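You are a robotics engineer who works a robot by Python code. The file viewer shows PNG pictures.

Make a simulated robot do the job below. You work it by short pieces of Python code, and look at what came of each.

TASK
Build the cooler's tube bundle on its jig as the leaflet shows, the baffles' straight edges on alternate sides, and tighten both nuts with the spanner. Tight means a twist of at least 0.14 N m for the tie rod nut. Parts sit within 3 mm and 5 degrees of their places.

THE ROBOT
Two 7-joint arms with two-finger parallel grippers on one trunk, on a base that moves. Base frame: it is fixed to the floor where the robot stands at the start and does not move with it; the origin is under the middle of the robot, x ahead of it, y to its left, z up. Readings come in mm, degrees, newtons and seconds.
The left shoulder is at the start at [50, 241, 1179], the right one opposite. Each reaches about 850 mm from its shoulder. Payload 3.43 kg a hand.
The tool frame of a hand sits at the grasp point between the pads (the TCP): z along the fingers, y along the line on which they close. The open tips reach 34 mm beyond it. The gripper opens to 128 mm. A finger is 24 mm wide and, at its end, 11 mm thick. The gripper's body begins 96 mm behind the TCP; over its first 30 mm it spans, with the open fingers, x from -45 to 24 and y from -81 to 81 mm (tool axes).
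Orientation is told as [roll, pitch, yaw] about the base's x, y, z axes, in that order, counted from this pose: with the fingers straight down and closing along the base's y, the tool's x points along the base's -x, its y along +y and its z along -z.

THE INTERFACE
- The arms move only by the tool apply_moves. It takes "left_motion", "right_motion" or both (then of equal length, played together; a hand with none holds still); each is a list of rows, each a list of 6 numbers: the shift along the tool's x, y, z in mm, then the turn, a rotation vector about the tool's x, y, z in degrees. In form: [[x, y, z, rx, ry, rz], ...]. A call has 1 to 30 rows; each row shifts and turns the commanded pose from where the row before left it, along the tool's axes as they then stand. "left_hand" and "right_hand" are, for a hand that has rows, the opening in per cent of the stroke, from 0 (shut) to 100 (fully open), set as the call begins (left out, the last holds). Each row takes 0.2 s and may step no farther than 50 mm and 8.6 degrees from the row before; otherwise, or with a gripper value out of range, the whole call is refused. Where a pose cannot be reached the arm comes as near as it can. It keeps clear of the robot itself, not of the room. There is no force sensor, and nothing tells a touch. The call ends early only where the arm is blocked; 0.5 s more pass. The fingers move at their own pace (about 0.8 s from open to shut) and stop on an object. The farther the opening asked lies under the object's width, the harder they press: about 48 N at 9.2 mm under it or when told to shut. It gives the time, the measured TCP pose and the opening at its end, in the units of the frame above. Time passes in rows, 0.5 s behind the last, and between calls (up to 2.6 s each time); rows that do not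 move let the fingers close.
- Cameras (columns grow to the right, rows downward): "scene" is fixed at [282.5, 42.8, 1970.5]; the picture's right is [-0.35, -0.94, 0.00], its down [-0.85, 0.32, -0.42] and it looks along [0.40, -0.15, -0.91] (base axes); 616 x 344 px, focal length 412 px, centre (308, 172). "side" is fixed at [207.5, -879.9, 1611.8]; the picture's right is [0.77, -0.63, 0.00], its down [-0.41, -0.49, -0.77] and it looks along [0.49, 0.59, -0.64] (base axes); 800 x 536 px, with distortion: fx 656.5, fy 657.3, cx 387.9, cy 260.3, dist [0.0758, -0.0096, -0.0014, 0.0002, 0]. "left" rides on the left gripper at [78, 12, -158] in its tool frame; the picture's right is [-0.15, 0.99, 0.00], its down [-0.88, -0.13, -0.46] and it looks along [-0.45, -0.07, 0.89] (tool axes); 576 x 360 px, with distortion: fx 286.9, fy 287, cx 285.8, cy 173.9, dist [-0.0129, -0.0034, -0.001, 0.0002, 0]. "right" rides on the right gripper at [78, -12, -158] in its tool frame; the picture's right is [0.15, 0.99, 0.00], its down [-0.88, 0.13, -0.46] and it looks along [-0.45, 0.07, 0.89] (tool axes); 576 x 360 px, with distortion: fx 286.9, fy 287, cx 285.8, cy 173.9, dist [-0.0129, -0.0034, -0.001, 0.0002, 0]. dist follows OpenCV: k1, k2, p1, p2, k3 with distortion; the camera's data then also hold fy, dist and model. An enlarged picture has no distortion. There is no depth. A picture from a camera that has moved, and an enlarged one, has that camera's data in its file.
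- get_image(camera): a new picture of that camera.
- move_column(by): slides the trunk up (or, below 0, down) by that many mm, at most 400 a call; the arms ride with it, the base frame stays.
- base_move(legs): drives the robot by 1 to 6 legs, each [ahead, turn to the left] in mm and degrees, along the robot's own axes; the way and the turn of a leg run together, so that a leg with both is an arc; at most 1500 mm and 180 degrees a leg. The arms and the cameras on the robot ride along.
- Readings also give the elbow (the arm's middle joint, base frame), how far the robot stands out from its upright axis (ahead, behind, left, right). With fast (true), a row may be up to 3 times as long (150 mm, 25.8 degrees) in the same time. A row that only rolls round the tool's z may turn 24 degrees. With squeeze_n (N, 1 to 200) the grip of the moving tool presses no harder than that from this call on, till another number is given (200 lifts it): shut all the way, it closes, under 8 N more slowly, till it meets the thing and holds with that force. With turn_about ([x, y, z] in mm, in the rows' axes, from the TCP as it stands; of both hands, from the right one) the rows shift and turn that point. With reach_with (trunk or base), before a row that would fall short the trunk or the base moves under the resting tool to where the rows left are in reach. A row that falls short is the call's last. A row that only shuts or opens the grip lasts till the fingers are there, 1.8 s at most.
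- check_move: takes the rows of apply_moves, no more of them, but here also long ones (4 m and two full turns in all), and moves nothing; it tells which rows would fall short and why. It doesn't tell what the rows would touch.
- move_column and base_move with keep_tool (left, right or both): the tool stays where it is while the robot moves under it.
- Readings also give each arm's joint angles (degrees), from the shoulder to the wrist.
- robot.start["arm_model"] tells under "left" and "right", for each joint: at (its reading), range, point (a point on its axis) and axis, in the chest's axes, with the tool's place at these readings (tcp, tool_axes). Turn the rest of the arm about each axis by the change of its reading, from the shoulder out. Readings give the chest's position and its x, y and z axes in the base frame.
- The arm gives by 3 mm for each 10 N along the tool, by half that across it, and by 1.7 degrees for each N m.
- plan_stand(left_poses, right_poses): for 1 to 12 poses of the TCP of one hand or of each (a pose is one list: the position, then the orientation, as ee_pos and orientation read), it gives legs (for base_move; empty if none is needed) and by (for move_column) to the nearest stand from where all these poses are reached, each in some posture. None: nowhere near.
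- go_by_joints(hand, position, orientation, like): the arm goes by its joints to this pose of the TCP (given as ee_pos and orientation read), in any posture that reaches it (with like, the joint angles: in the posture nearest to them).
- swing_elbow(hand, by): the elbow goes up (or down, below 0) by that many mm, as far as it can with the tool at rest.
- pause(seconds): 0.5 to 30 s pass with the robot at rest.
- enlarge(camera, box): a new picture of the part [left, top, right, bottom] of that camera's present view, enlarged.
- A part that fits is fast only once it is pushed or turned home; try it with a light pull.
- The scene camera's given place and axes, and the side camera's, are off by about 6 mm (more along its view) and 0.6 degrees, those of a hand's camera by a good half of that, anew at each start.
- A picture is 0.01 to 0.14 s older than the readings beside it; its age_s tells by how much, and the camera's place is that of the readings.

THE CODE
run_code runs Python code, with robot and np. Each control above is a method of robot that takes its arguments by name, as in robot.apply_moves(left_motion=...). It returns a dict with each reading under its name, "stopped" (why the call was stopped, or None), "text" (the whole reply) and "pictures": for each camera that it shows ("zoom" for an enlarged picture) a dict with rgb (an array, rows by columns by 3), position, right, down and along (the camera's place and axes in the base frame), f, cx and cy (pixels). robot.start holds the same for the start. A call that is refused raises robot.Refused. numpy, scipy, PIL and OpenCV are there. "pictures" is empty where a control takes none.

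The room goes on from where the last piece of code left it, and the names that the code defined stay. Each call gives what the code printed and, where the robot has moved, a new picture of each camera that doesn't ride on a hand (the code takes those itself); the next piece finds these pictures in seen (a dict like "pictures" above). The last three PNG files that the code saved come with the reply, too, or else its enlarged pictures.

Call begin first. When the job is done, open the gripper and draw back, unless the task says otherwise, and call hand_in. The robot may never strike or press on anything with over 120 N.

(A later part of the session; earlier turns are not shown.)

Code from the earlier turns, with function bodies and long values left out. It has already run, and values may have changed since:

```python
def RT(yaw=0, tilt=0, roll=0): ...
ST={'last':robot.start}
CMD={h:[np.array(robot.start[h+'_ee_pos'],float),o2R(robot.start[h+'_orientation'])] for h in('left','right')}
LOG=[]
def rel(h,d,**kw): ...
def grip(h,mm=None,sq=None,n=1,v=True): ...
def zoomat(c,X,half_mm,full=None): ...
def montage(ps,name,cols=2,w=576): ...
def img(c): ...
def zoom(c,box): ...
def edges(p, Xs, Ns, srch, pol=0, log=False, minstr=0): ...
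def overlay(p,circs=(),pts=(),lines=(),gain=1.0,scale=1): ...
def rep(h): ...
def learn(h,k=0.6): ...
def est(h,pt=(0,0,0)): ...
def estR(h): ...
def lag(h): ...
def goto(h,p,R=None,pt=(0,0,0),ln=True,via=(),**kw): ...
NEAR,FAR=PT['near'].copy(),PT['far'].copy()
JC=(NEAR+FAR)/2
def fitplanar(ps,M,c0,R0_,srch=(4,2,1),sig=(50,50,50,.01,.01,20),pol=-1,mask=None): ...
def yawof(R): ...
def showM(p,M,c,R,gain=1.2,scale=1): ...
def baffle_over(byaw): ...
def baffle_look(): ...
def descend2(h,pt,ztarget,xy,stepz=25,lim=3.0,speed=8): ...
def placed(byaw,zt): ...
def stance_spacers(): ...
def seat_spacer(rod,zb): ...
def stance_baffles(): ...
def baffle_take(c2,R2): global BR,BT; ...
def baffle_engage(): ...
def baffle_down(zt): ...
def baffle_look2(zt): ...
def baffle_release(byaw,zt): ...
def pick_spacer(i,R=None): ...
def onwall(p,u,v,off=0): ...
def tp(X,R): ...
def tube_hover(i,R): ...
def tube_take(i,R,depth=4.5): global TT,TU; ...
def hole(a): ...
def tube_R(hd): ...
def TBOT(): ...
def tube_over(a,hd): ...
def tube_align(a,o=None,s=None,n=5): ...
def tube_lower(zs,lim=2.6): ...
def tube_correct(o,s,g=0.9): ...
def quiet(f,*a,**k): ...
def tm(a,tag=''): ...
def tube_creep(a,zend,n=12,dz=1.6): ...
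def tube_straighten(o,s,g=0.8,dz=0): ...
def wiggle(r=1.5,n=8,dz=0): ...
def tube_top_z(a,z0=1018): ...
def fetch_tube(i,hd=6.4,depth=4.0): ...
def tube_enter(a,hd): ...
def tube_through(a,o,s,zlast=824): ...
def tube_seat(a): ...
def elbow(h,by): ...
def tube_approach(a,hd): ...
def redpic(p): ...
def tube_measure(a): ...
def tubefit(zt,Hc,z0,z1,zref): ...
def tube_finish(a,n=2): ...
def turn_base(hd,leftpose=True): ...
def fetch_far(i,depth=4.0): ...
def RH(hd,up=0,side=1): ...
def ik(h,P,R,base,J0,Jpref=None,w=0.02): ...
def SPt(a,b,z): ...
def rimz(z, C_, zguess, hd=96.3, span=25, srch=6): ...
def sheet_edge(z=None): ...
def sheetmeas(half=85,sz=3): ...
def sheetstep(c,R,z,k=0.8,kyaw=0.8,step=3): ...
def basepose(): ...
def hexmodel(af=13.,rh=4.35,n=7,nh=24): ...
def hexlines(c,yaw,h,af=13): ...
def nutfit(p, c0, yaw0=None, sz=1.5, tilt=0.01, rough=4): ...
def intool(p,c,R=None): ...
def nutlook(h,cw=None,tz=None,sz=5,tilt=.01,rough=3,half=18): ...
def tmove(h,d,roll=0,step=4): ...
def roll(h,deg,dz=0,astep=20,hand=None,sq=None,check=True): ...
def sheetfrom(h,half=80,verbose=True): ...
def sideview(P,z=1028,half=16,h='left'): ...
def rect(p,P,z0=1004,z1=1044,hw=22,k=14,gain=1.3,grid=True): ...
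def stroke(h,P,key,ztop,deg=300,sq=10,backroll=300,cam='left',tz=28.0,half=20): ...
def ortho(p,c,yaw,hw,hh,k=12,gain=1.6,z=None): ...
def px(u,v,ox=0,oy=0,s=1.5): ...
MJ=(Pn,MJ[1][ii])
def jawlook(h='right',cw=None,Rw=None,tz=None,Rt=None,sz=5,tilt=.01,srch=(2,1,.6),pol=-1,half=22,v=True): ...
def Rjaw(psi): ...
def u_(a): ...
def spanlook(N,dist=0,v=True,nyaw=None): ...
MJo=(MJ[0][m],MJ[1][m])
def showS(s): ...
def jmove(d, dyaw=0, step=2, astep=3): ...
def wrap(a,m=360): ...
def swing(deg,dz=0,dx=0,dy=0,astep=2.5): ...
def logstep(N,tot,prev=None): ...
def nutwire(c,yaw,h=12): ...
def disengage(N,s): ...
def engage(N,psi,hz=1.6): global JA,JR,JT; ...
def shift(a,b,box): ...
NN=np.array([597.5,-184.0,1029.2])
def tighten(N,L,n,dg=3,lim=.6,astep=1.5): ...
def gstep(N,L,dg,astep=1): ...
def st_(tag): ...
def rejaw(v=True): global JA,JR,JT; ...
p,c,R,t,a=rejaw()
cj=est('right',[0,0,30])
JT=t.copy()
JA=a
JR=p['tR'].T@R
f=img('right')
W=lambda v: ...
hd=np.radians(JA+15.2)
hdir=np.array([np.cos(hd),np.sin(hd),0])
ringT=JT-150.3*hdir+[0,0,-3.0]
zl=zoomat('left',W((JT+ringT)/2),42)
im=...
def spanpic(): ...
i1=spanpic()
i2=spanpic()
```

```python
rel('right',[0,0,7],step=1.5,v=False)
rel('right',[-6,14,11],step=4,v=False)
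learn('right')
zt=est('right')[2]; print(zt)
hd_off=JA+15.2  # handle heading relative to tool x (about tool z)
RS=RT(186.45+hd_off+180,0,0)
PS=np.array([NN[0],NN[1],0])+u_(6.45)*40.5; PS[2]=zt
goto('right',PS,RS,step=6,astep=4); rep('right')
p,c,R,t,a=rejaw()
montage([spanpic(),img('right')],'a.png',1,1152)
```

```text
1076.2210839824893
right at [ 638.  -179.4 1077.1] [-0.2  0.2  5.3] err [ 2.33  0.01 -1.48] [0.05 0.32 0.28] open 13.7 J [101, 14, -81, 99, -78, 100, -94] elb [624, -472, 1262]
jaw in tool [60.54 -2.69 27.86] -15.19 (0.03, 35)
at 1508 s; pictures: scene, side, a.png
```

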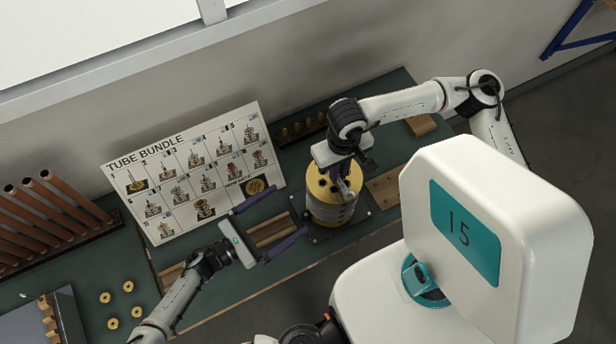

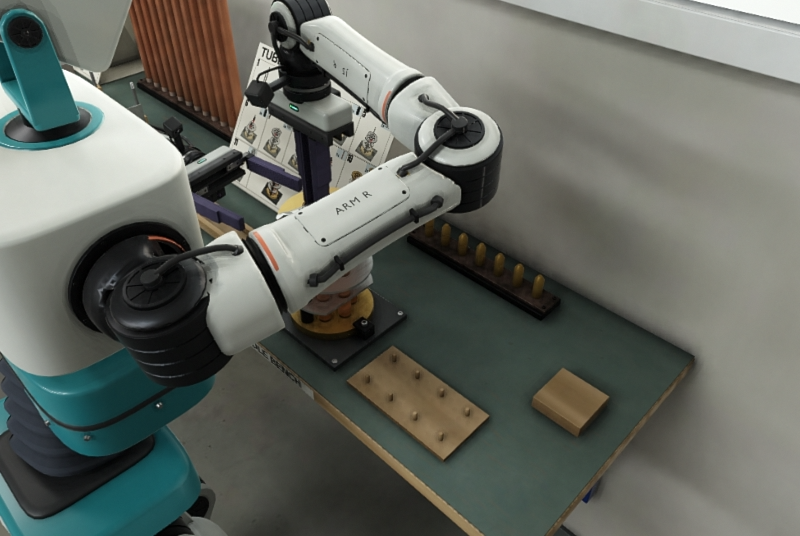

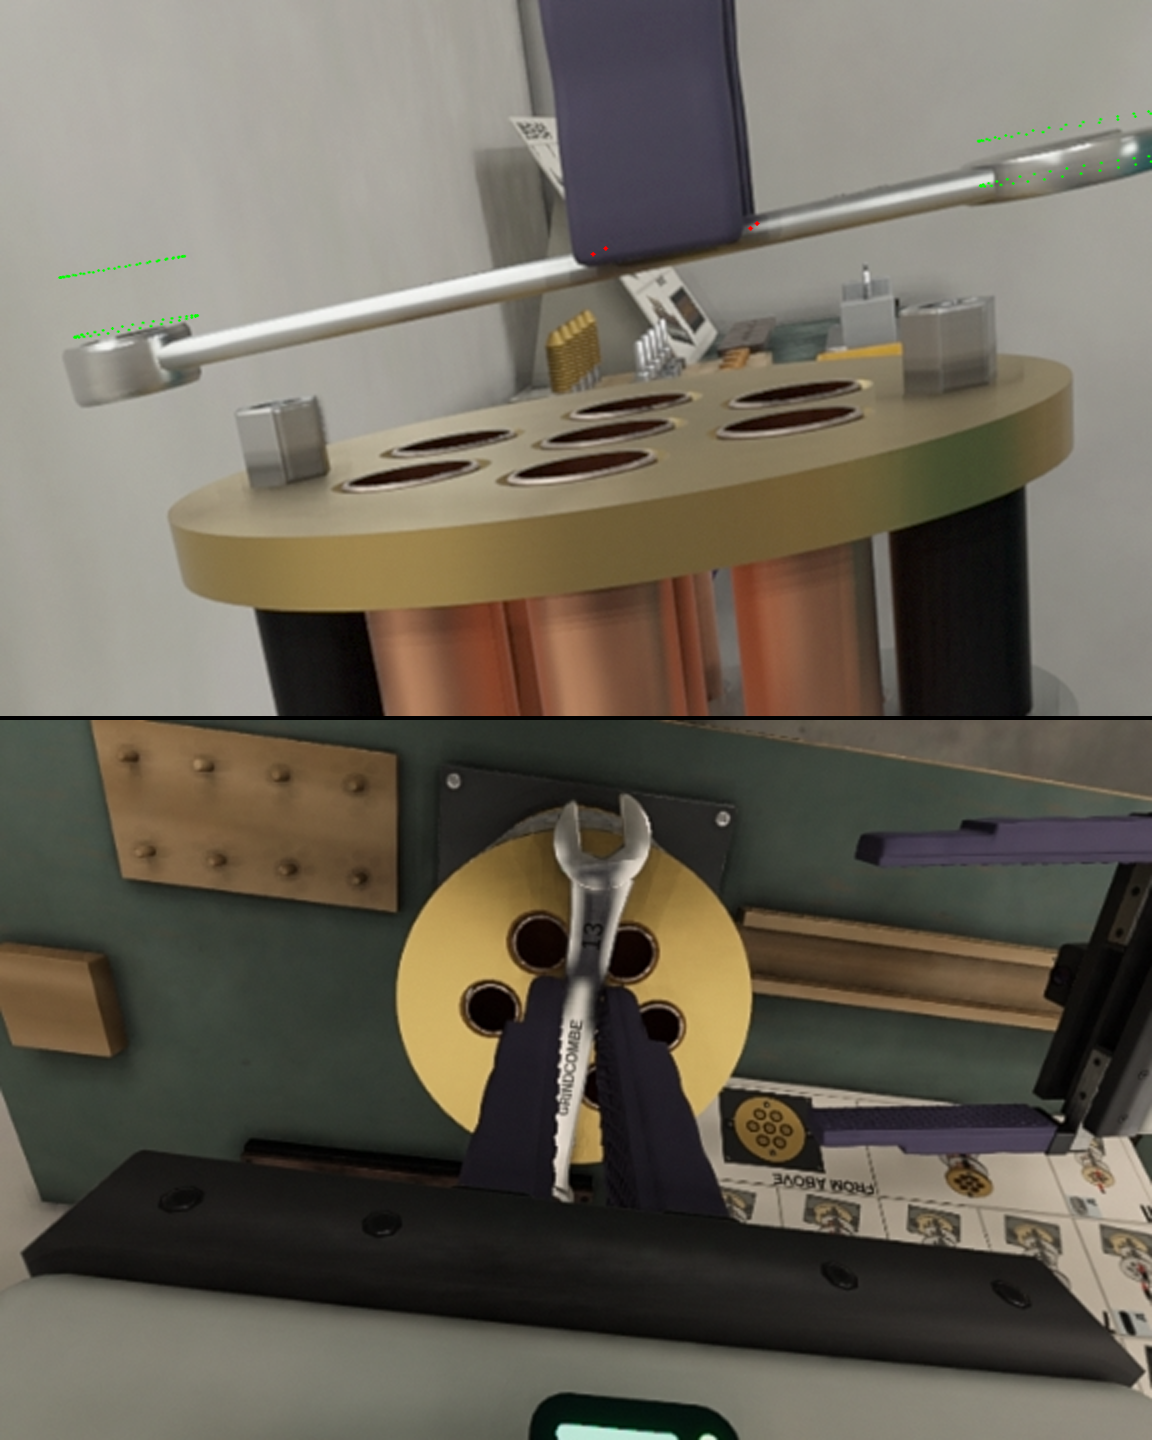

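```python
JT=t.copy(); JA=a; JR=p['tR'].T@R
def sidepic():
    z=zoomat('left',[JC[0]-5,JC[1],1030],48); return rect(z,[JC[0]-5,JC[1]],z0=1012,z1=1048,hw=76,k=10)
goto('right',[PS[0],PS[1],zt-5.5],RT(186.45+JA+15.2+180,0,0),step=2)
i1=sidepic()
grip('right',0,sq=4,n=2)
rel('right',[0,0,-5],step=1,v=False)
i2=sidepic(); print(est('right'),lag('right'),ST['right_opening'])
montage([i1,i2],'a.png',1,1520)
```

```text
right opening 14.0
[ 637.7  -179.46 1065.76] (array([-2.23,  0.9 , -0.86]), array([ 0.02, -0.23,  0.25])) 14.0
at 1512 s; pictures: scene, side, a.png
```

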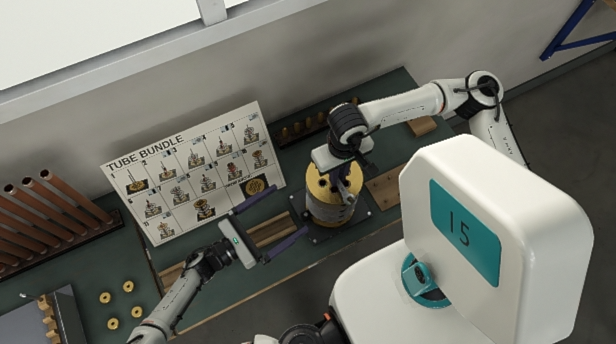

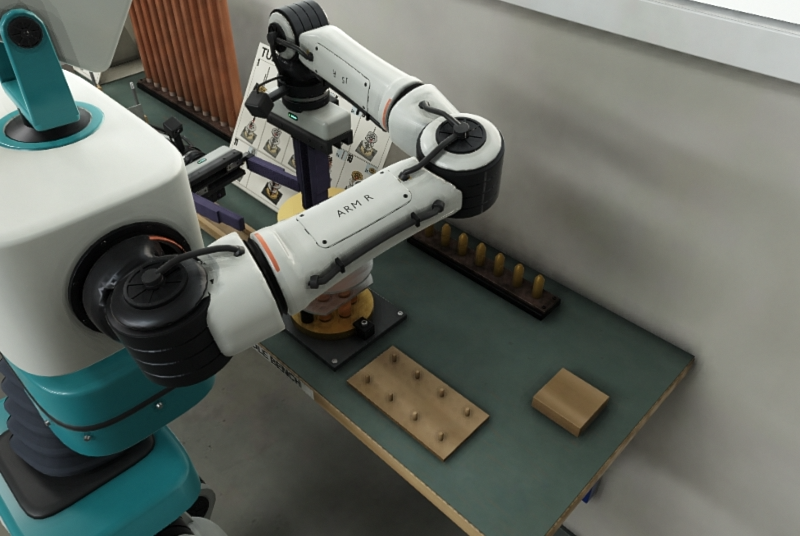

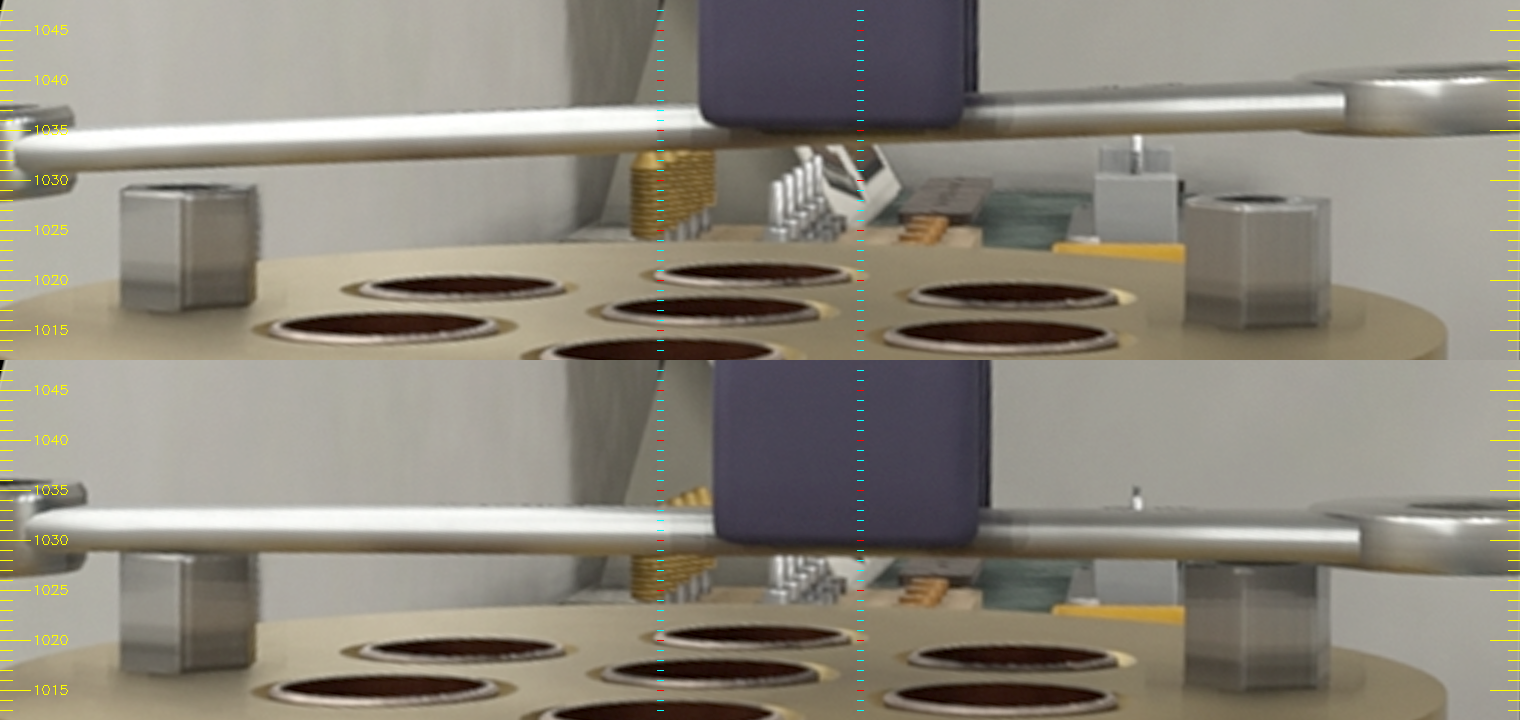

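```python
grip('right',0,sq=1,n=2)
rel('right',[0,0,-3.2],step=.8,v=False)
i1=sidepic(); print(est('right'),lag('right'),ST['right_opening'])
grip('right',0,sq=20,n=2); grip('right',0,sq=200,n=3)
i2=sidepic()
montage([i1,i2],'a.png',1,1520)
```

```text
right opening 14.1
[ 637.7  -179.46 1062.56] (array([-0.84,  1.32,  1.59]), array([-0.16, -0.28,  0.12])) 14.1
right opening 14.1
right opening 13.3
at 1516 s; pictures: scene, side, a.png
```

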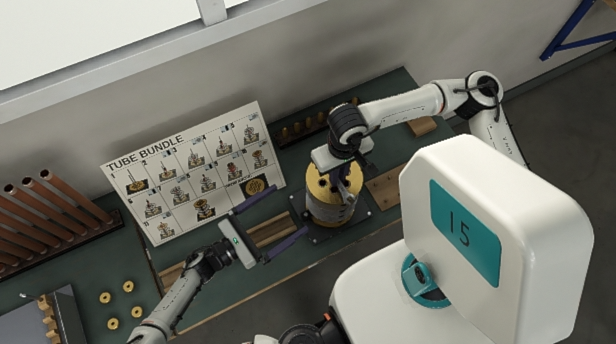

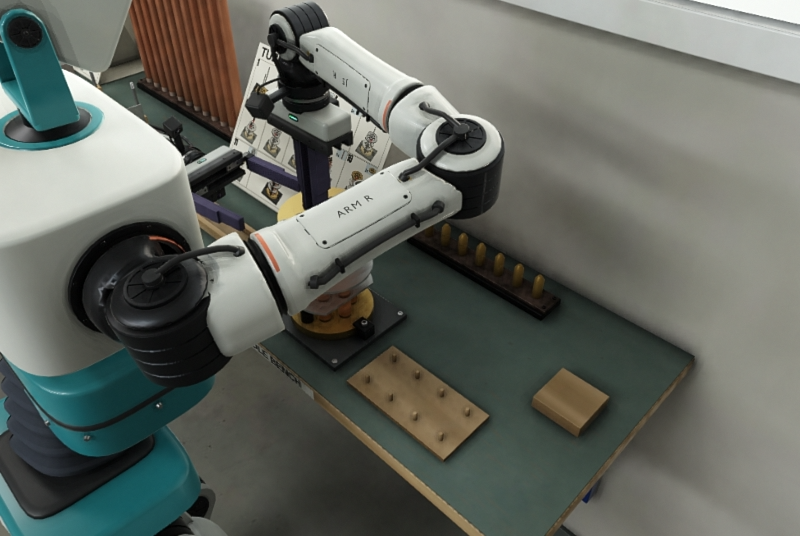

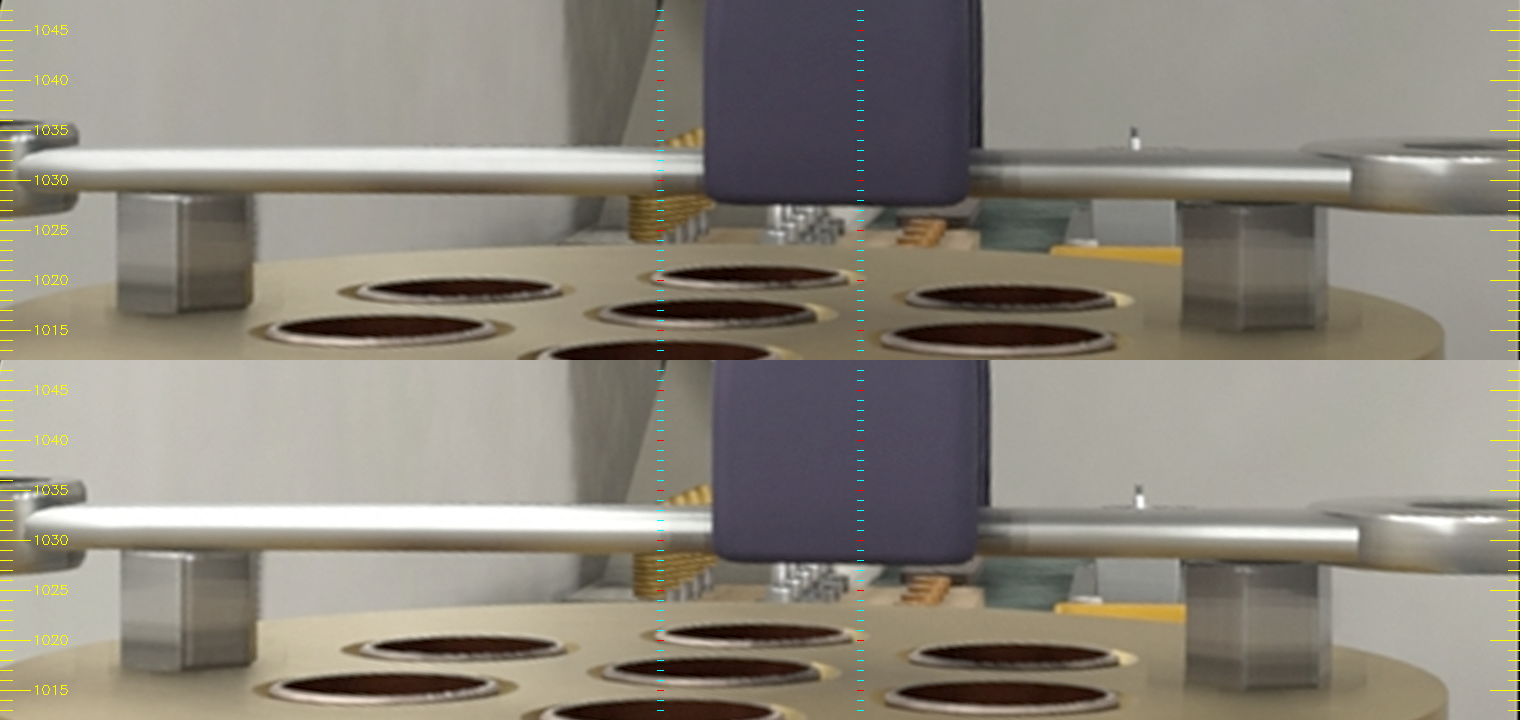

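```python
rel('right',[0,0,16],step=3,v=False); learn('right')
p,c,R,t,a=rejaw(); JT=t.copy(); JA=a; JR=p['tR'].T@R
i1=spanpic()
NF=np.array([704.6,-172.2,1028.6]); NN=np.array([597.3,-184.4,1028.4])
goto('right',NF-24*u_(166)+[0,0,24],Rjaw(166),pt=JT,step=20)
s,ok=engage(NF,166.2,hz=1.2)
if ok:
    LH=[logstep(NF,0)]
    rs=tighten(NF,LH,20,dg=5,lim=.8,astep=2.5); s=LH[-1]
rep('right')
montage([i1,showS(s),rect(zoomat('left',NF+[0,0,-4],22),FAR,hw=30,z0=1008,z1=1042,k=12)],'a.png',2,880)
```

```text
jaw in tool [60.63 -2.43 27.51] -16.3 (0.07, 33)
nut in jaw [21.21  1.3  -2.35] ang 1.45 | nut [ 704.  -172.7 1028.6] yaw 16.53 (0.09, 64) | jaw yaw 165.08 tool [60.66 -2.45] -15.6 (0.05, 64)
nut in jaw [20.9  -1.34  0.13] ang 0.29 | nut [ 705.2 -172.1 1028.6] yaw 16.62 (0.14, 65) | jaw yaw 166.33 tool [60.67 -2.46] -15.58 (0.07, 70)
nut in jaw [17.08  0.84  1.44] ang 0.39 | nut [ 704.5 -172.8 1028.6] yaw 16.74 (0.08, 64) | jaw yaw 166.35 tool [60.64 -2.46] -15.6 (0.07, 58)
nut in jaw [13.   -0.03  1.29] ang 0.24 | nut [ 703.7 -172.9 1028.6] yaw 16.47 (0.05, 64) | jaw yaw 166.24 tool [60.65 -2.49] -15.45 (0.05, 60)
nut in jaw [ 9.42 -0.07 -0.12] ang 0.6 | nut [ 704.7 -173.3 1028.7] yaw 16.55 (0.11, 64) | jaw yaw 165.95 tool [60.61 -2.48] -15.24 (0.05, 31)
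nut in jaw [4.74 0.2  1.82] ang 0.5 | nut [ 704.1 -171.9 1028.7] yaw 16.66 (0.08, 66) | jaw yaw 166.16 tool [60.65 -2.53] -15.23 (0.04, 34)
nut in jaw [ 0.77 -0.23  1.99] ang 0.39 | nut [ 704.9 -172.6 1028.7] yaw 16.27 (0.1, 66) | jaw yaw 165.88 tool [60.65 -2.55] -15.34 (0.04, 32)
   0.0 lagyaw -0.45 lag(tool) [-1.1  0.2  0.2] jawtool y -2.55 x 60.65 a -15.38 | nut-in-jaw [ 0.77 -0.24  1.99] da 0.32 nutyaw 16.25 nut [ 704.9 -172.6]
   5.0 lagyaw -0.08 lag(tool) [1.3 0.6 0.5] jawtool y -2.54 x 60.62 a -15.49 | nut-in-jaw [ 0.8  -0.03  2.37] da 3.21 nutyaw 14.60 nut [ 703.3 -171.7]
  10.0 lagyaw  0.36 lag(tool) [0.1 0.7 1.1] jawtool y -2.57 x 60.62 a -15.70 | nut-in-jaw [ 0.8  -0.05  2.56] da 3.15 nutyaw 10.19 nut [ 704.3 -172.8]
resist
right at [ 753.5 -208.8 1053.8] [  0.2   0.  -38.6] err [ 1.42  1.25 -3.58] [ 0.42 -0.11  0.44] open 13.3 J [100, 15, -87, 79, -82, 97, -72] elb [628, -483, 1250]
at 1532 s; pictures: scene, side, a.png
```

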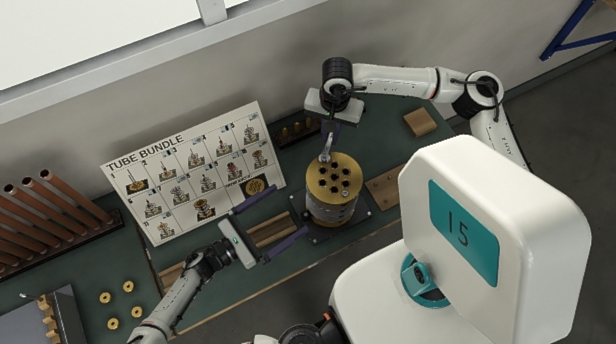

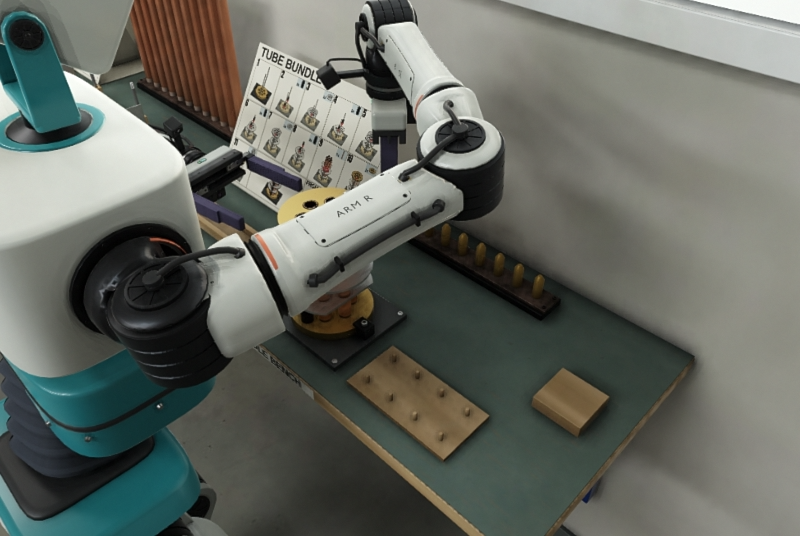

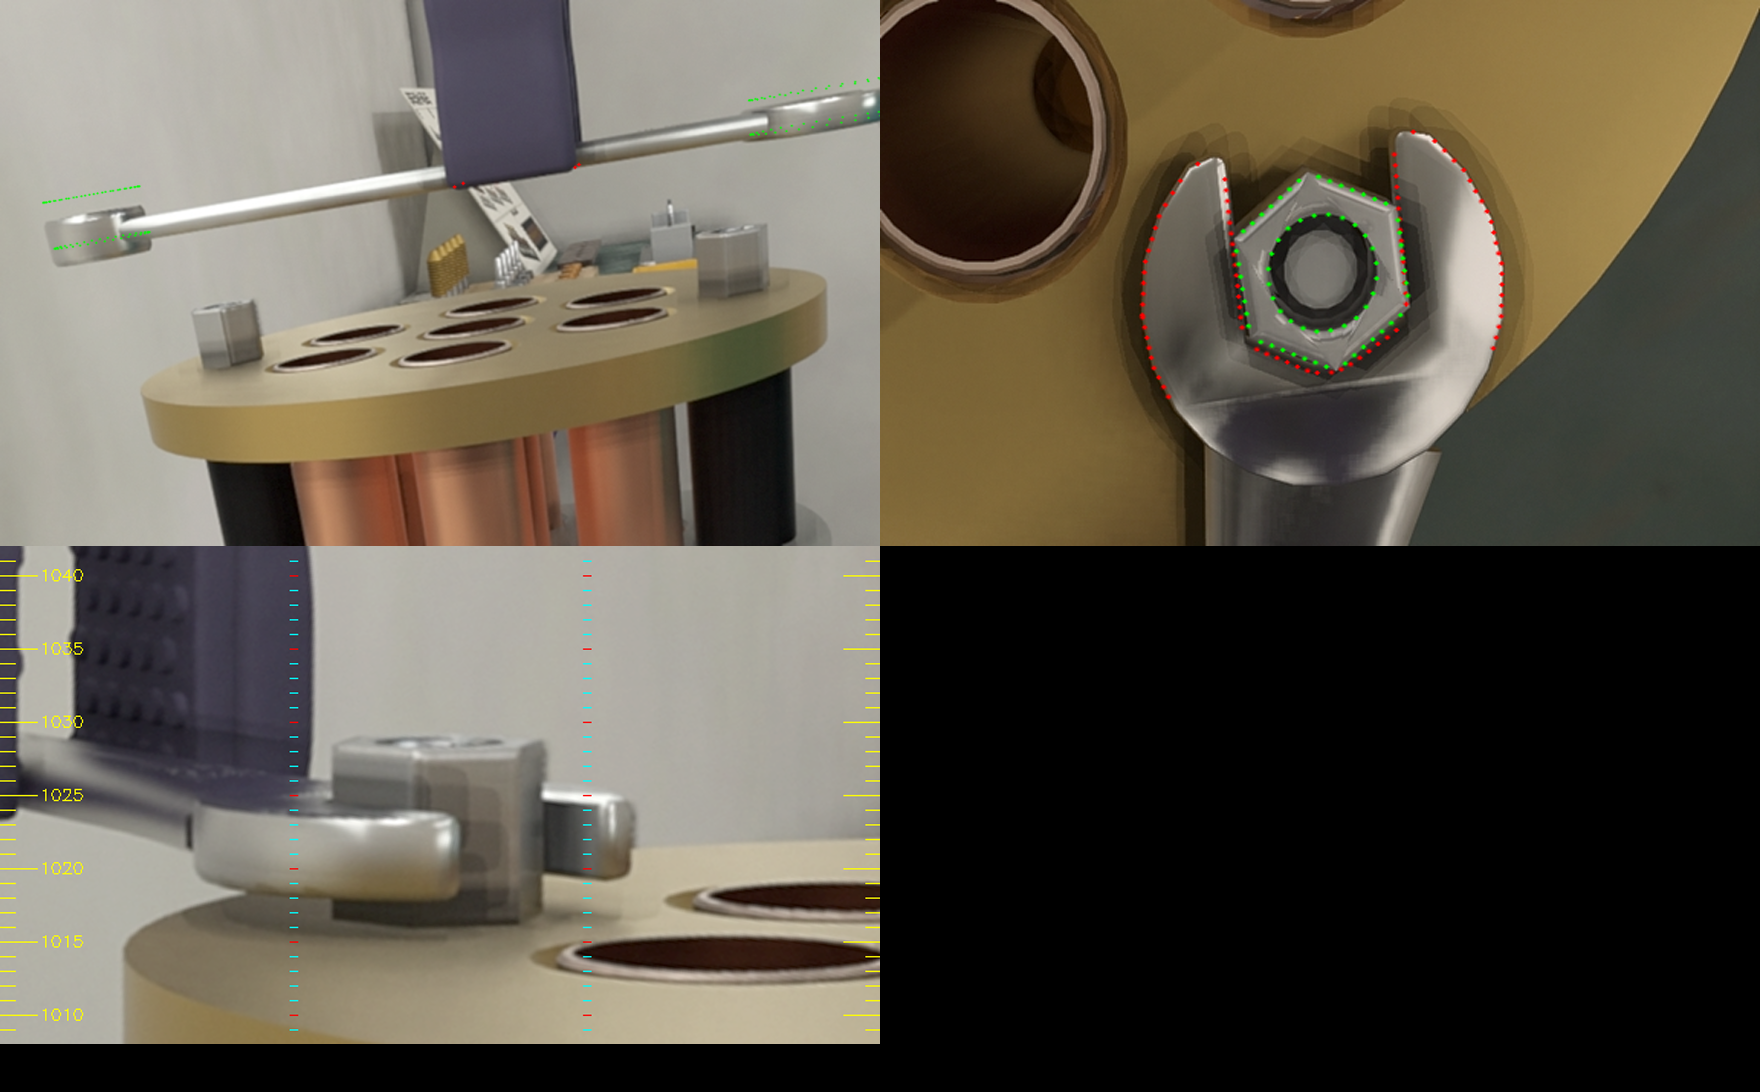

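```python
def tighten(N,L,n,dg=3,lim=.9,astep=1.5,hz=1.0):
    t0=L[-1]['tot']
    for i in range(n):
        dx=np.clip((L[-1]['d'][0]-1.3)*.3,-.3,1.0) if abs(L[-1]['dl'][0])<1.5 else np.clip(L[-1]['dl'][0]*.3,-.5,.5)
        dz=np.clip((L[-1]['d'][2]-hz)*.15,-.2,.2)
        swing(dg,dx=dx,dz=dz,astep=astep); t0+=dg
        L.append(logstep(N,t0,L[-1]))
        if L[-1]['dth']>lim or L[-1]['t'][1]<L[0]['t'][1]-.5: print('resist'); return True
    return False
swing(-1.5,astep=1.5); jmove([0,0,1.5]); swing(1.5)
rs=tighten(NF,LH,17,dg=5,astep=2.5); s=LH[-1]
print(yawof(estR('right')))
montage([showS(s),rect(zoomat('left',NF+[0,0,-4],22),FAR,hw=30,z0=1008,z1=1042,k=12)],'a.png',2,880)
```

```text
15.0 lagyaw  0.51 lag(tool) [-0.3  1.3 -1. ] jawtool y -2.63 x 60.60 a -15.61 | nut-in-jaw [ 1.55 -0.12 -1.59] da 3.04 nutyaw 5.15 nut [ 704.2 -172.4]
  20.0 lagyaw -0.17 lag(tool) [-0.1  1.6 -0.8] jawtool y -2.67 x 60.60 a -15.84 | nut-in-jaw [ 1.58 -0.07 -0.97] da 3.02 nutyaw 59.69 nut [ 704.9 -171.6]
  25.0 lagyaw -0.03 lag(tool) [-0.8  0.8  0.3] jawtool y -2.66 x 60.58 a -15.83 | nut-in-jaw [ 1.67 -0.05 -0.2 ] da 3.08 nutyaw 54.87 nut [ 704.3 -172.6]
  30.0 lagyaw  0.26 lag(tool) [-0.5  1.7 -0.8] jawtool y -2.71 x 60.56 a -16.07 | nut-in-jaw [ 1.61 -0.06 -0.57] da 2.91 nutyaw 50.23 nut [ 704.7 -172.3]
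  35.0 lagyaw -0.04 lag(tool) [-0.7  1.3 -0.2] jawtool y -2.70 x 60.58 a -16.05 | nut-in-jaw [ 1.64 -0.03 -0.04] da 2.93 nutyaw 44.92 nut [ 704.7 -172.4]
  40.0 lagyaw  0.07 lag(tool) [-0.4  0.4 -0.8] jawtool y -2.71 x 60.55 a -16.02 | nut-in-jaw [ 1.61 -0.05 -0.28] da 3.03 nutyaw 40.10 nut [ 703.7 -172.6]
  45.0 lagyaw -0.24 lag(tool) [-0.5  1.3 -0.2] jawtool y -2.68 x 60.55 a -15.96 | nut-in-jaw [ 1.65 -0.01  0.38] da 2.96 nutyaw 34.68 nut [ 704.7 -172.2]
  50.0 lagyaw -0.07 lag(tool) [-1.   1.1 -0.9] jawtool y -2.64 x 60.55 a -15.83 | nut-in-jaw [ 1.59 -0.02 -0.05] da 3.13 nutyaw 29.88 nut [ 704.5 -172.8]
  55.0 lagyaw -0.22 lag(tool) [-0.2  0.8  0.1] jawtool y -2.59 x 60.54 a -15.71 | nut-in-jaw [1.65 0.02 0.86] da 3.24 nutyaw 24.71 nut [ 704.3 -171.9]
  60.0 lagyaw -0.14 lag(tool) [-0.3  1.6 -0.7] jawtool y -2.59 x 60.54 a -15.75 | nut-in-jaw [ 1.59 -0.    0.3 ] da 3.15 nutyaw 19.74 nut [ 705.1 -172.1]
  65.0 lagyaw  0.15 lag(tool) [-1.   1.2 -0.4] jawtool y -2.61 x 60.51 a -15.82 | nut-in-jaw [1.65 0.01 0.85] da 3.09 nutyaw 15.04 nut [ 704.2 -172.9]
  70.0 lagyaw  0.03 lag(tool) [-0.   1.2 -0.5] jawtool y -2.60 x 60.51 a -15.62 | nut-in-jaw [1.63 0.01 0.73] da 3.35 nutyaw 9.99 nut [ 704.4 -171.8]
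  75.0 lagyaw  0.12 lag(tool) [-0.2  1.5 -1.3] jawtool y -2.63 x 60.50 a -15.61 | nut-in-jaw [ 1.58 -0.01  0.11] da 3.40 nutyaw 5.11 nut [ 704.6 -172.2]
  80.0 lagyaw  0.45 lag(tool) [-0.3  2.2 -0.6] jawtool y -2.61 x 60.51 a -15.69 | nut-in-jaw [ 1.62 -0.    0.53] da 3.30 nutyaw 0.44 nut [ 704.9 -172.1]
  85.0 lagyaw  0.11 lag(tool) [-0.7  1.5 -0.8] jawtool y -2.61 x 60.48 a -15.74 | nut-in-jaw [1.62 0.   0.58] da 3.33 nutyaw 55.16 nut [ 704.3 -172.5]
  90.0 lagyaw  0.10 lag(tool) [ 0.2  1.5 -0.6] jawtool y -2.69 x 60.49 a -15.79 | nut-in-jaw [1.62 0.05 1.09] da 3.45 nutyaw 50.33 nut [ 704.6 -171.8]
  95.0 lagyaw  0.10 lag(tool) [ 0.4  1.8 -0.6] jawtool y -2.66 x 60.50 a -15.78 | nut-in-jaw [1.63 0.04 1.04] da 3.31 nutyaw 45.18 nut [ 705.  -171.8]
55.98597332662503
at 1547 s; pictures: scene, side, a.png
```

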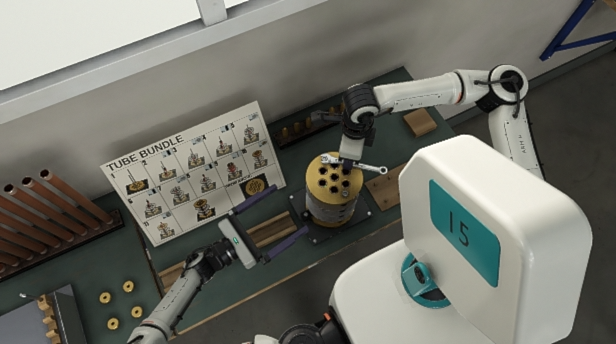

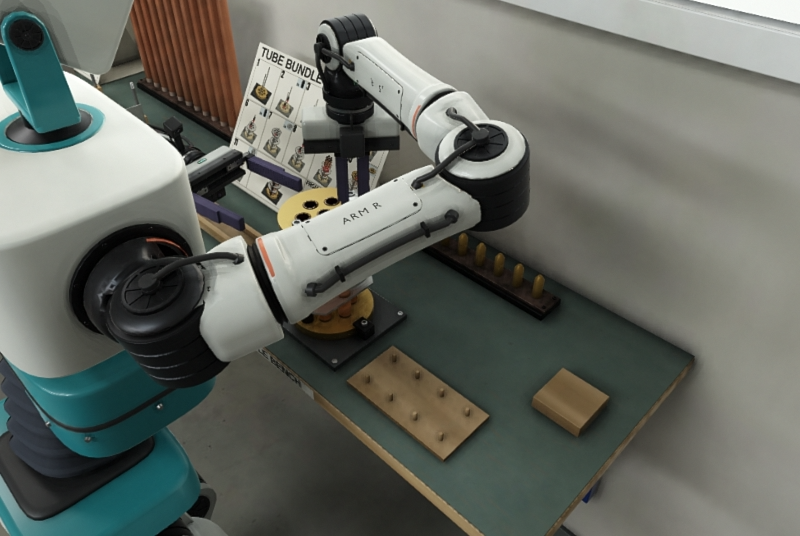

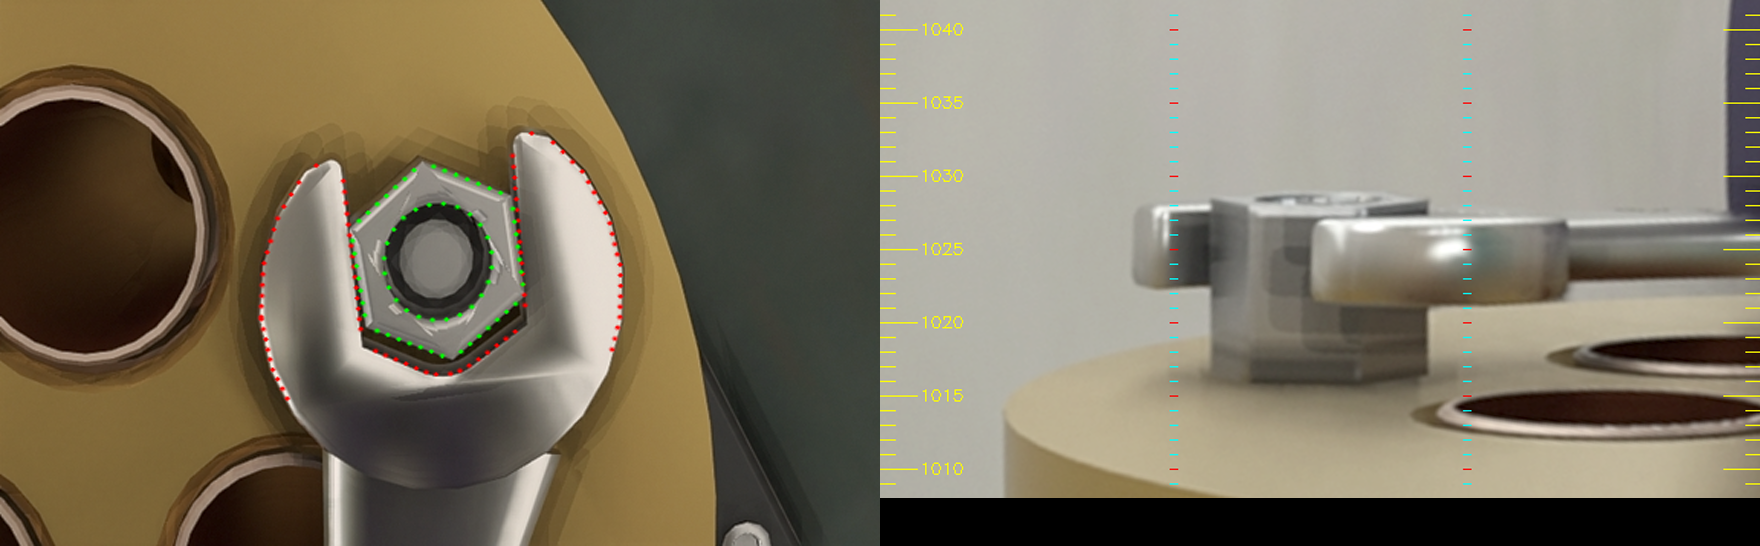

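```python
def gauge(N,L,F,steps=(2,2,2),astep=.5):
    grip('right',0,sq=F,n=2); out=[]
    for dg in steps:
        swing(dg,astep=astep)
        f=img('right'); p=zoomat('right',N,22,full=f)
        cn,Rn,qn=nutfit(p,N,yaw0=L[-1]['nyaw']-dg*.5,sz=.5,rough=2.4)
        s=dict(L[-1]); s.update(tot=L[-1]['tot']+dg,nyaw=yawof(Rn),p=p,cn=cn,Rn=Rn,op=ST['right_opening']); 
        print(f"F={F} swing {dg} nut moved {wrap(L[-1]['nyaw']-s['nyaw'],60):.2f} yaw {s['nyaw']%60:.2f} opening {s['op']}"); L.append(s)
        if s['op']>16: break
    return s
s=gauge(NF,LH,1)
montage([s['p'],spanpic()],'a.png',2,880)
```

```text
right opening 14.1
F=1 swing 2 nut moved 1.94 yaw 43.24 opening 14.1
F=1 swing 2 nut moved 1.29 yaw 41.95 opening 14.3
STOPPED/OFF None (array([ 5.13, -1.05, -2.97]), array([-0.34, -0.36, -0.06])) time_s: 1552.3
left_ee_pos: [621.9, -20.7, 974.9]
left_orientation: [6.5, 89.8, 111.6]
left_opening: 127.5
left_joint angles: [75.3, 73.7, -116.6, 108.6, 18.2, 49.7, -140.8]
left_elbow: [361.9, 340.2, 1162.2]
right_ee_pos: [669.8, -222.2, 1054.3]
right_orientation: [0.3, -0.2, -130.1]
right_opening: 14.7
right_joint angles: [104.3, 22.0, -89.7, 100.8, -76.1, 93.5, 33.9]
right_elbow: [616.6, -517.1, 1267.3]
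right joints allow a turn about the tool's z of: [170.0, -200.0]
trunk travel left (down, up): [-370.0, 31.0]
robot x, y, heading: [252.4, -206.1, 4.6]
stands out: [479.0, 280.0, 599.0, 391.0]
chest position: [256.4, -205.6, 1196.4]
chest axes: [[0.9968, 0.0804, -0.0011], [-0.0804, 0.9968, 0.0006], [0.0011, -0.0005, 1.0]]
Traceback (most recent call last):
  File "code184", line 5, in gauge
    swing(dg,astep=astep)
    ~~~~~^^^^^^^^^^^^^^^^
  File "code158", line 9, in swing
    go('right',via[-1][0],via[-1][1],via=via[:-1],v=False,astep=8,step=30)
    ~~^^^^^^^^^^^^^^^^^^^^^^^^^^^^^^^^^^^^^^^^^^^^^^^^^^^^^^^^^^^^^^^^^^^^
  File "code7", line 58, in go
    r=apply_rows(h,rows,hand,sq,**kw)
  File "code12", line 19, in apply_rows
    print('STOPPED/OFF',r['stopped'],e,r['text']); sync(h); raise RuntimeError('stopped')
                                                            ^^^^^^^^^^^^^^^^^^^^^^^^^^^^^
RuntimeError: stopped
at 1552 s; pictures: scene, side, 5676_zoom.png, 5680_zoom.png
```

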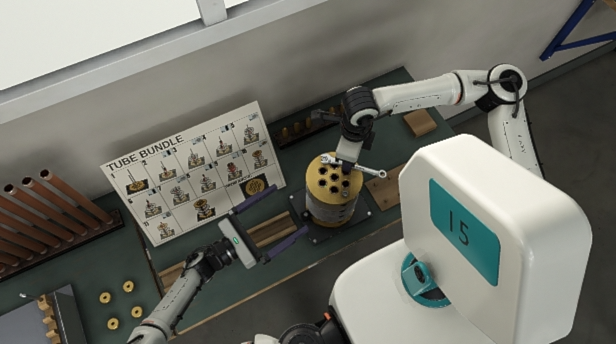

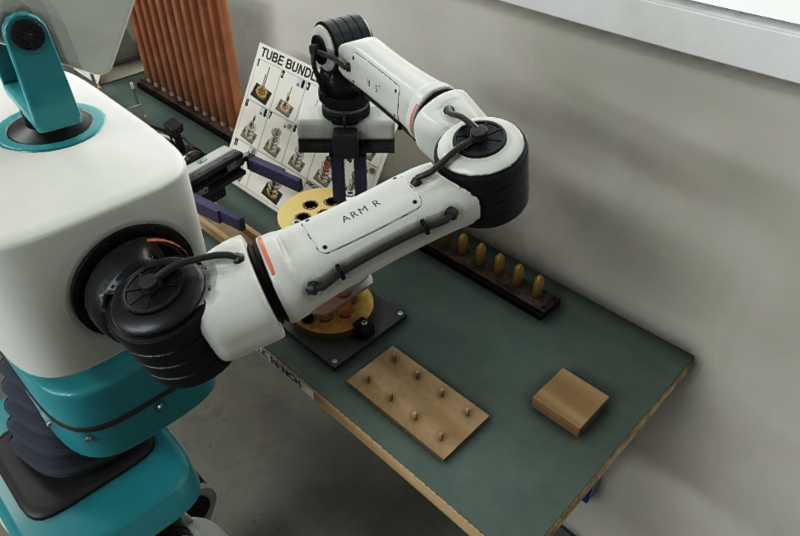

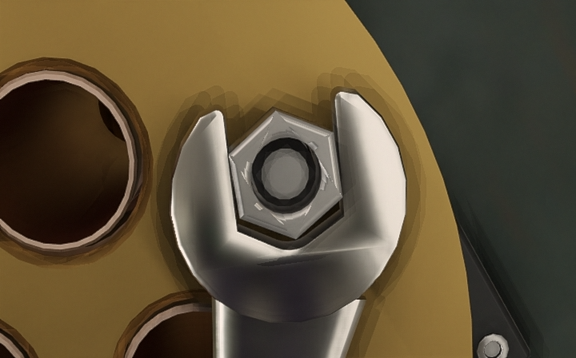

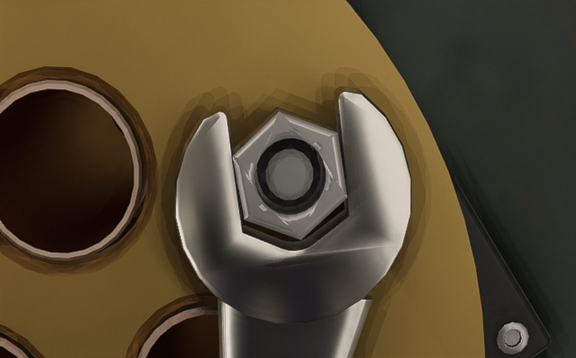

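```python
LH[-1]['nyaw']-=1.0
s=gauge(NF,LH,1,steps=(0.01,2,2))
montage([s['p'],spanpic(),zoom('right',[235,110,345,179])],'a.png',2,880)
```

```text
right opening 14.7
F=1 swing 0.01 nut moved -0.97 yaw 41.92 opening 14.7
F=1 swing 2 nut moved 0.00 yaw 41.92 opening 15.8
F=1 swing 2 nut moved -0.03 yaw 41.95 opening 17.7
at 1557 s; pictures: scene, side, a.png
```

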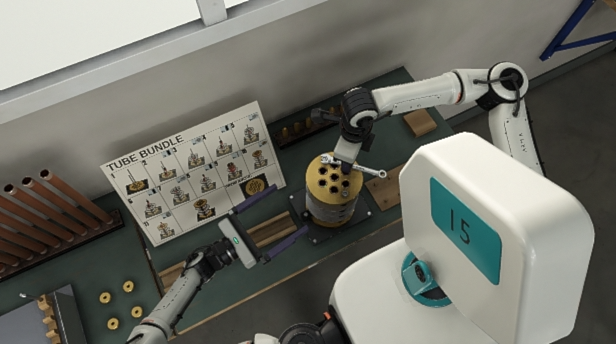

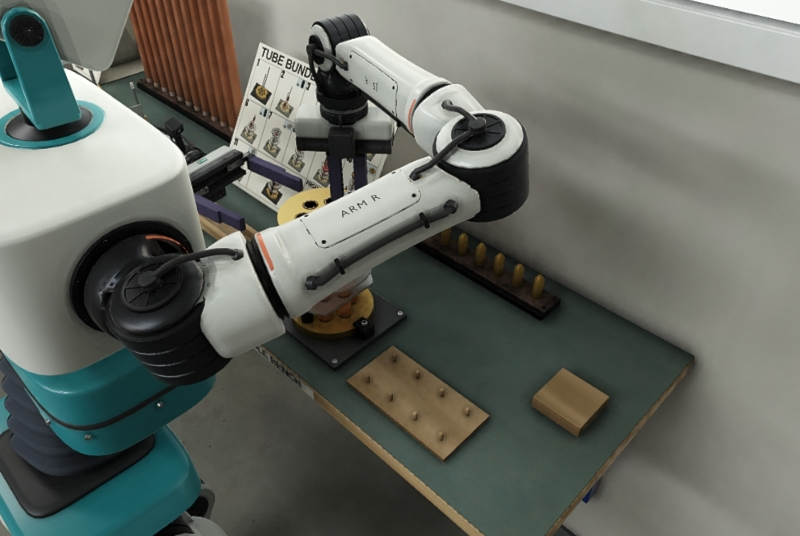

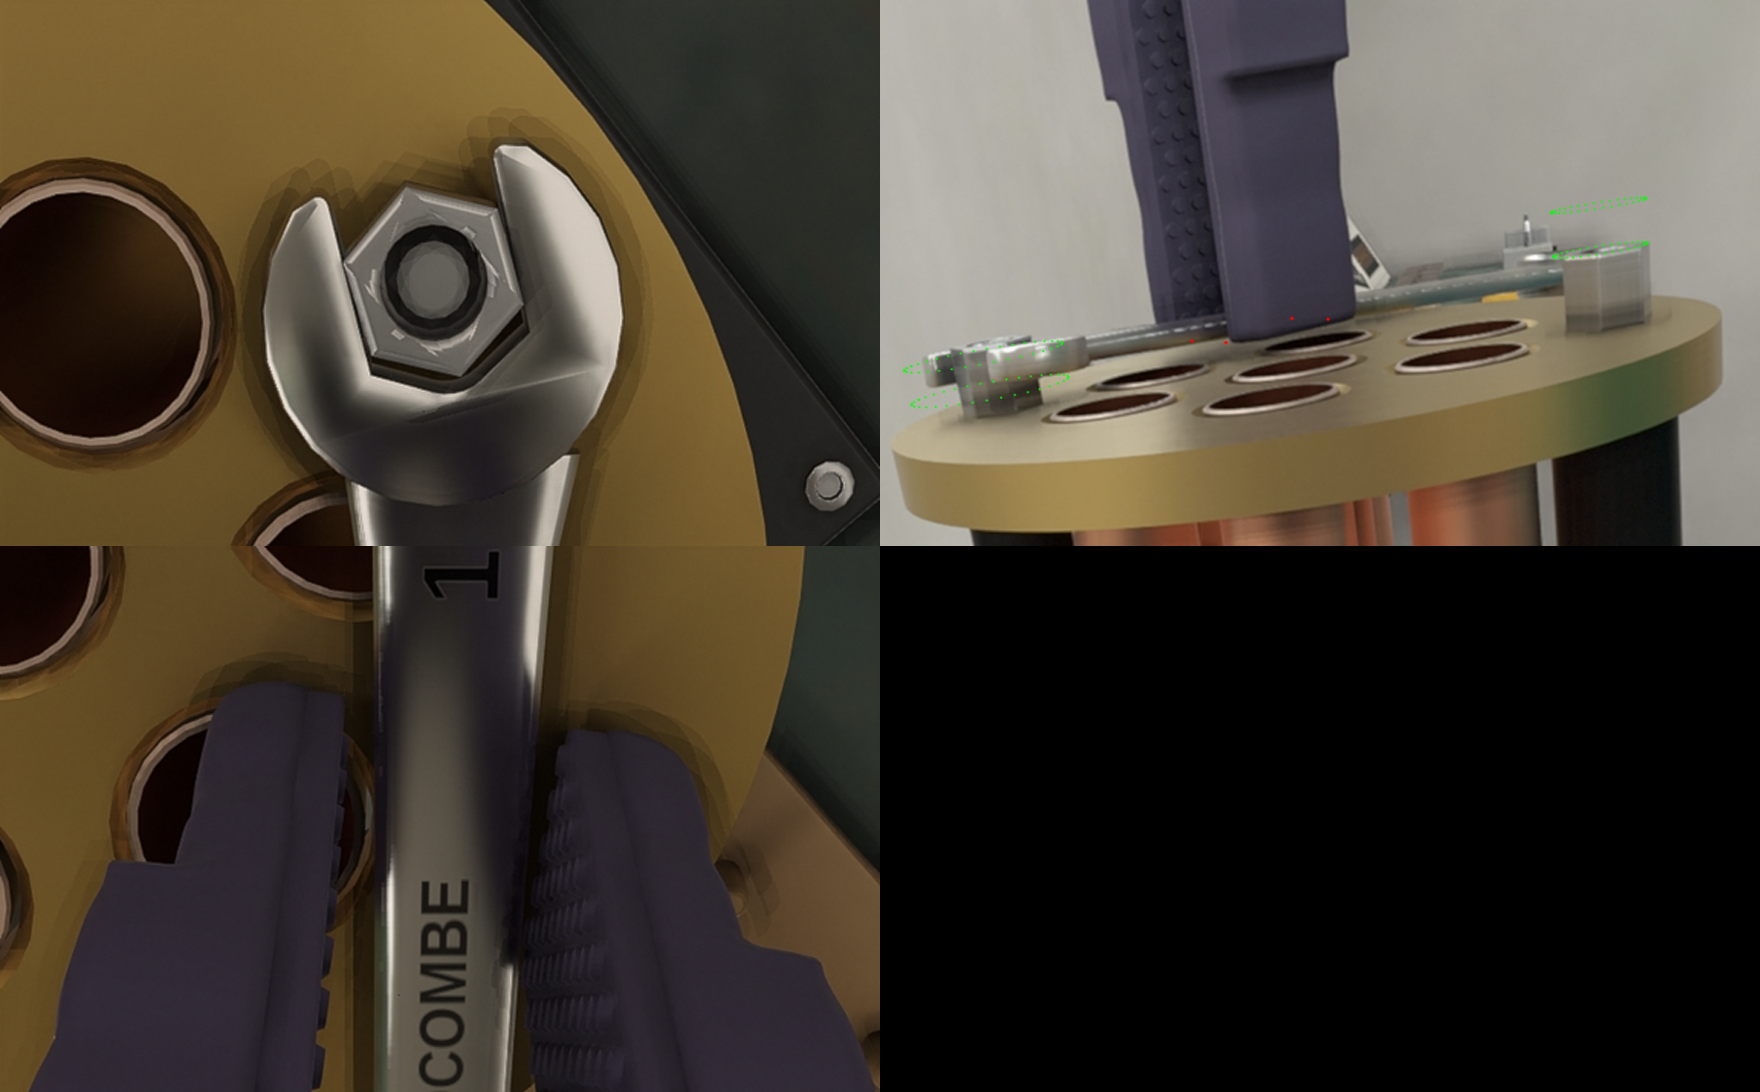

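```python
print('nut in tool',intool(s['p'],s['cn']).round(2),'expected',(JT+JR@[1.6,0,0]).round(2))
cp,cR=CMD['right']; L=lag('right'); print('lag tool',(cR.T@L[0]).round(2),L[1].round(2))
for l in LOG[-9:]:
    _,cp,cR,mp,mR,J=l
    print(round(yawof(cR),2),round(yawof(mR),2),(cR.T@(mp-cp)).round(1),mp.round(1),(mp+mR@JT).round(1),J)
for l in LH[-7:]: print(intool(l['p'],l['cn']).round(2),l.get('op'),round(l['nyaw']%60,2),l['p']['tp'].round(1),round(yawof(l['p']['tR']),2))
```

```text
nut in tool [60.48 -9.36 24.92] expected [62.17 -2.87 27.51]
lag tool [ 0.63  2.29 -0.41] [ 0.1  -0.19  0.07]
55.96 56.1 [2.3 2.7 1.5] [ 673.5 -224.4 1055.7] [ 705.2 -172.7 1028.1] [103.9, 22.6, -89.2, 100.2, -76.1, 93.7, 26.6]
55.96 55.8 [0.9 1.9 3.6] [ 672.1 -225.1 1053.7] [ 704.  -173.8 1025.7] [103.8, 22.3, -89.4, 100.0, -76.0, 93.9, 27.0]
53.96 53.8 [1.9 1.8 3.5] [ 670.7 -223.2 1053.8] [ 704.5 -172.9 1026.1] [104.0, 22.2, -89.5, 100.4, -76.1, 93.7, 29.4]
51.96 52.0 [2.2 3.  3. ] [ 670.1 -222.6 1054.2] [ 705.3 -173.4 1026.3] [104.0, 22.1, -89.5, 100.3, -75.8, 93.6, 31.3]
49.96 49.9 [2.5 4.6 2.9] [ 669.8 -222.2 1054.3] [ 707.  -174.4 1026.6] [104.3, 22.0, -89.7, 100.8, -76.1, 93.5, 33.9]
49.88 49.8 [0.6 0.  0. ] [ 669.7 -222.2 1054.3] [ 707.1 -174.5 1026.7] [104.3, 22.1, -89.7, 100.9, -76.1, 93.4, 33.9]
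49.87 49.8 [ 0.7  0.1 -0.1] [ 669.8 -222.2 1054.4] [ 707.1 -174.5 1026.7] [104.3, 22.1, -89.6, 100.8, -76.1, 93.4, 33.9]
47.87 47.9 [0.1 1.9 1.1] [ 669.1 -222.5 1053.2] [ 708.  -176.  1025.5] [104.4, 21.9, -89.7, 100.6, -75.9, 93.4, 35.9]
45.87 46.0 [0.6 3.1 0.5] [ 668.6 -221.6 1053.8] [ 709.2 -176.5 1026.3] [105.0, 21.8, -90.9, 101.2, -76.0, 92.3, 38.0]
[62.04 -3.18 26.4 ] None 50.33 [ 677.5 -227.6 1055.2] 61.09
[62.06 -3.14 26.46] None 45.18 [ 673.1 -225.  1055.2] 56.09
[62.   -3.31 24.7 ] 14.1 43.24 [ 670.7 -223.7 1053.6] 53.8
[61.79 -3.93 24.91] 14.3 40.95 [ 670.3 -223.2 1054. ] 51.93
[61.46 -5.9  25.16] 14.7 41.92 [ 669.7 -222.5 1054. ] 49.82
[60.99 -8.01 25.11] 15.8 41.92 [ 669.5 -223.  1053.9] 47.8
[60.48 -9.36 24.92] 17.7 41.95 [ 668.3 -222.2 1053.6] 45.86
at 1559 s; pictures: none, as the robot has not moved
```

```python
swing(-4,astep=1); print(ST['right_opening'],lag('right'))
p=zoomat('right',NF,22); cn,Rn,qn=nutfit(p,NF,yaw0=42,sz=.5,rough=2.4); print(intool(p,cn).round(2),yawof(Rn))
swing(-2.5,astep=1); print(ST['right_opening'],lag('right'))
p=zoomat('right',NF,22); cn,Rn,qn=nutfit(p,NF,yaw0=42,sz=.5,rough=2.4); print(intool(p,cn).round(2),yawof(Rn))
montage([p,spanpic(),zoom('right',[235,110,345,179])],'a.png',2,880)
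```

```text
20.6 (array([-0.92,  2.05,  0.51]), array([ 0.63,  0.49, -0.24]))
[60.51 -3.56 25.88] 42.15350786770444
6.8 (array([-1.75,  1.64,  1.85]), array([0.58, 0.59, 0.02]))
[61.2  -2.39 27.38] 42.3761977271851
at 1565 s; pictures: scene, side, a.png
```

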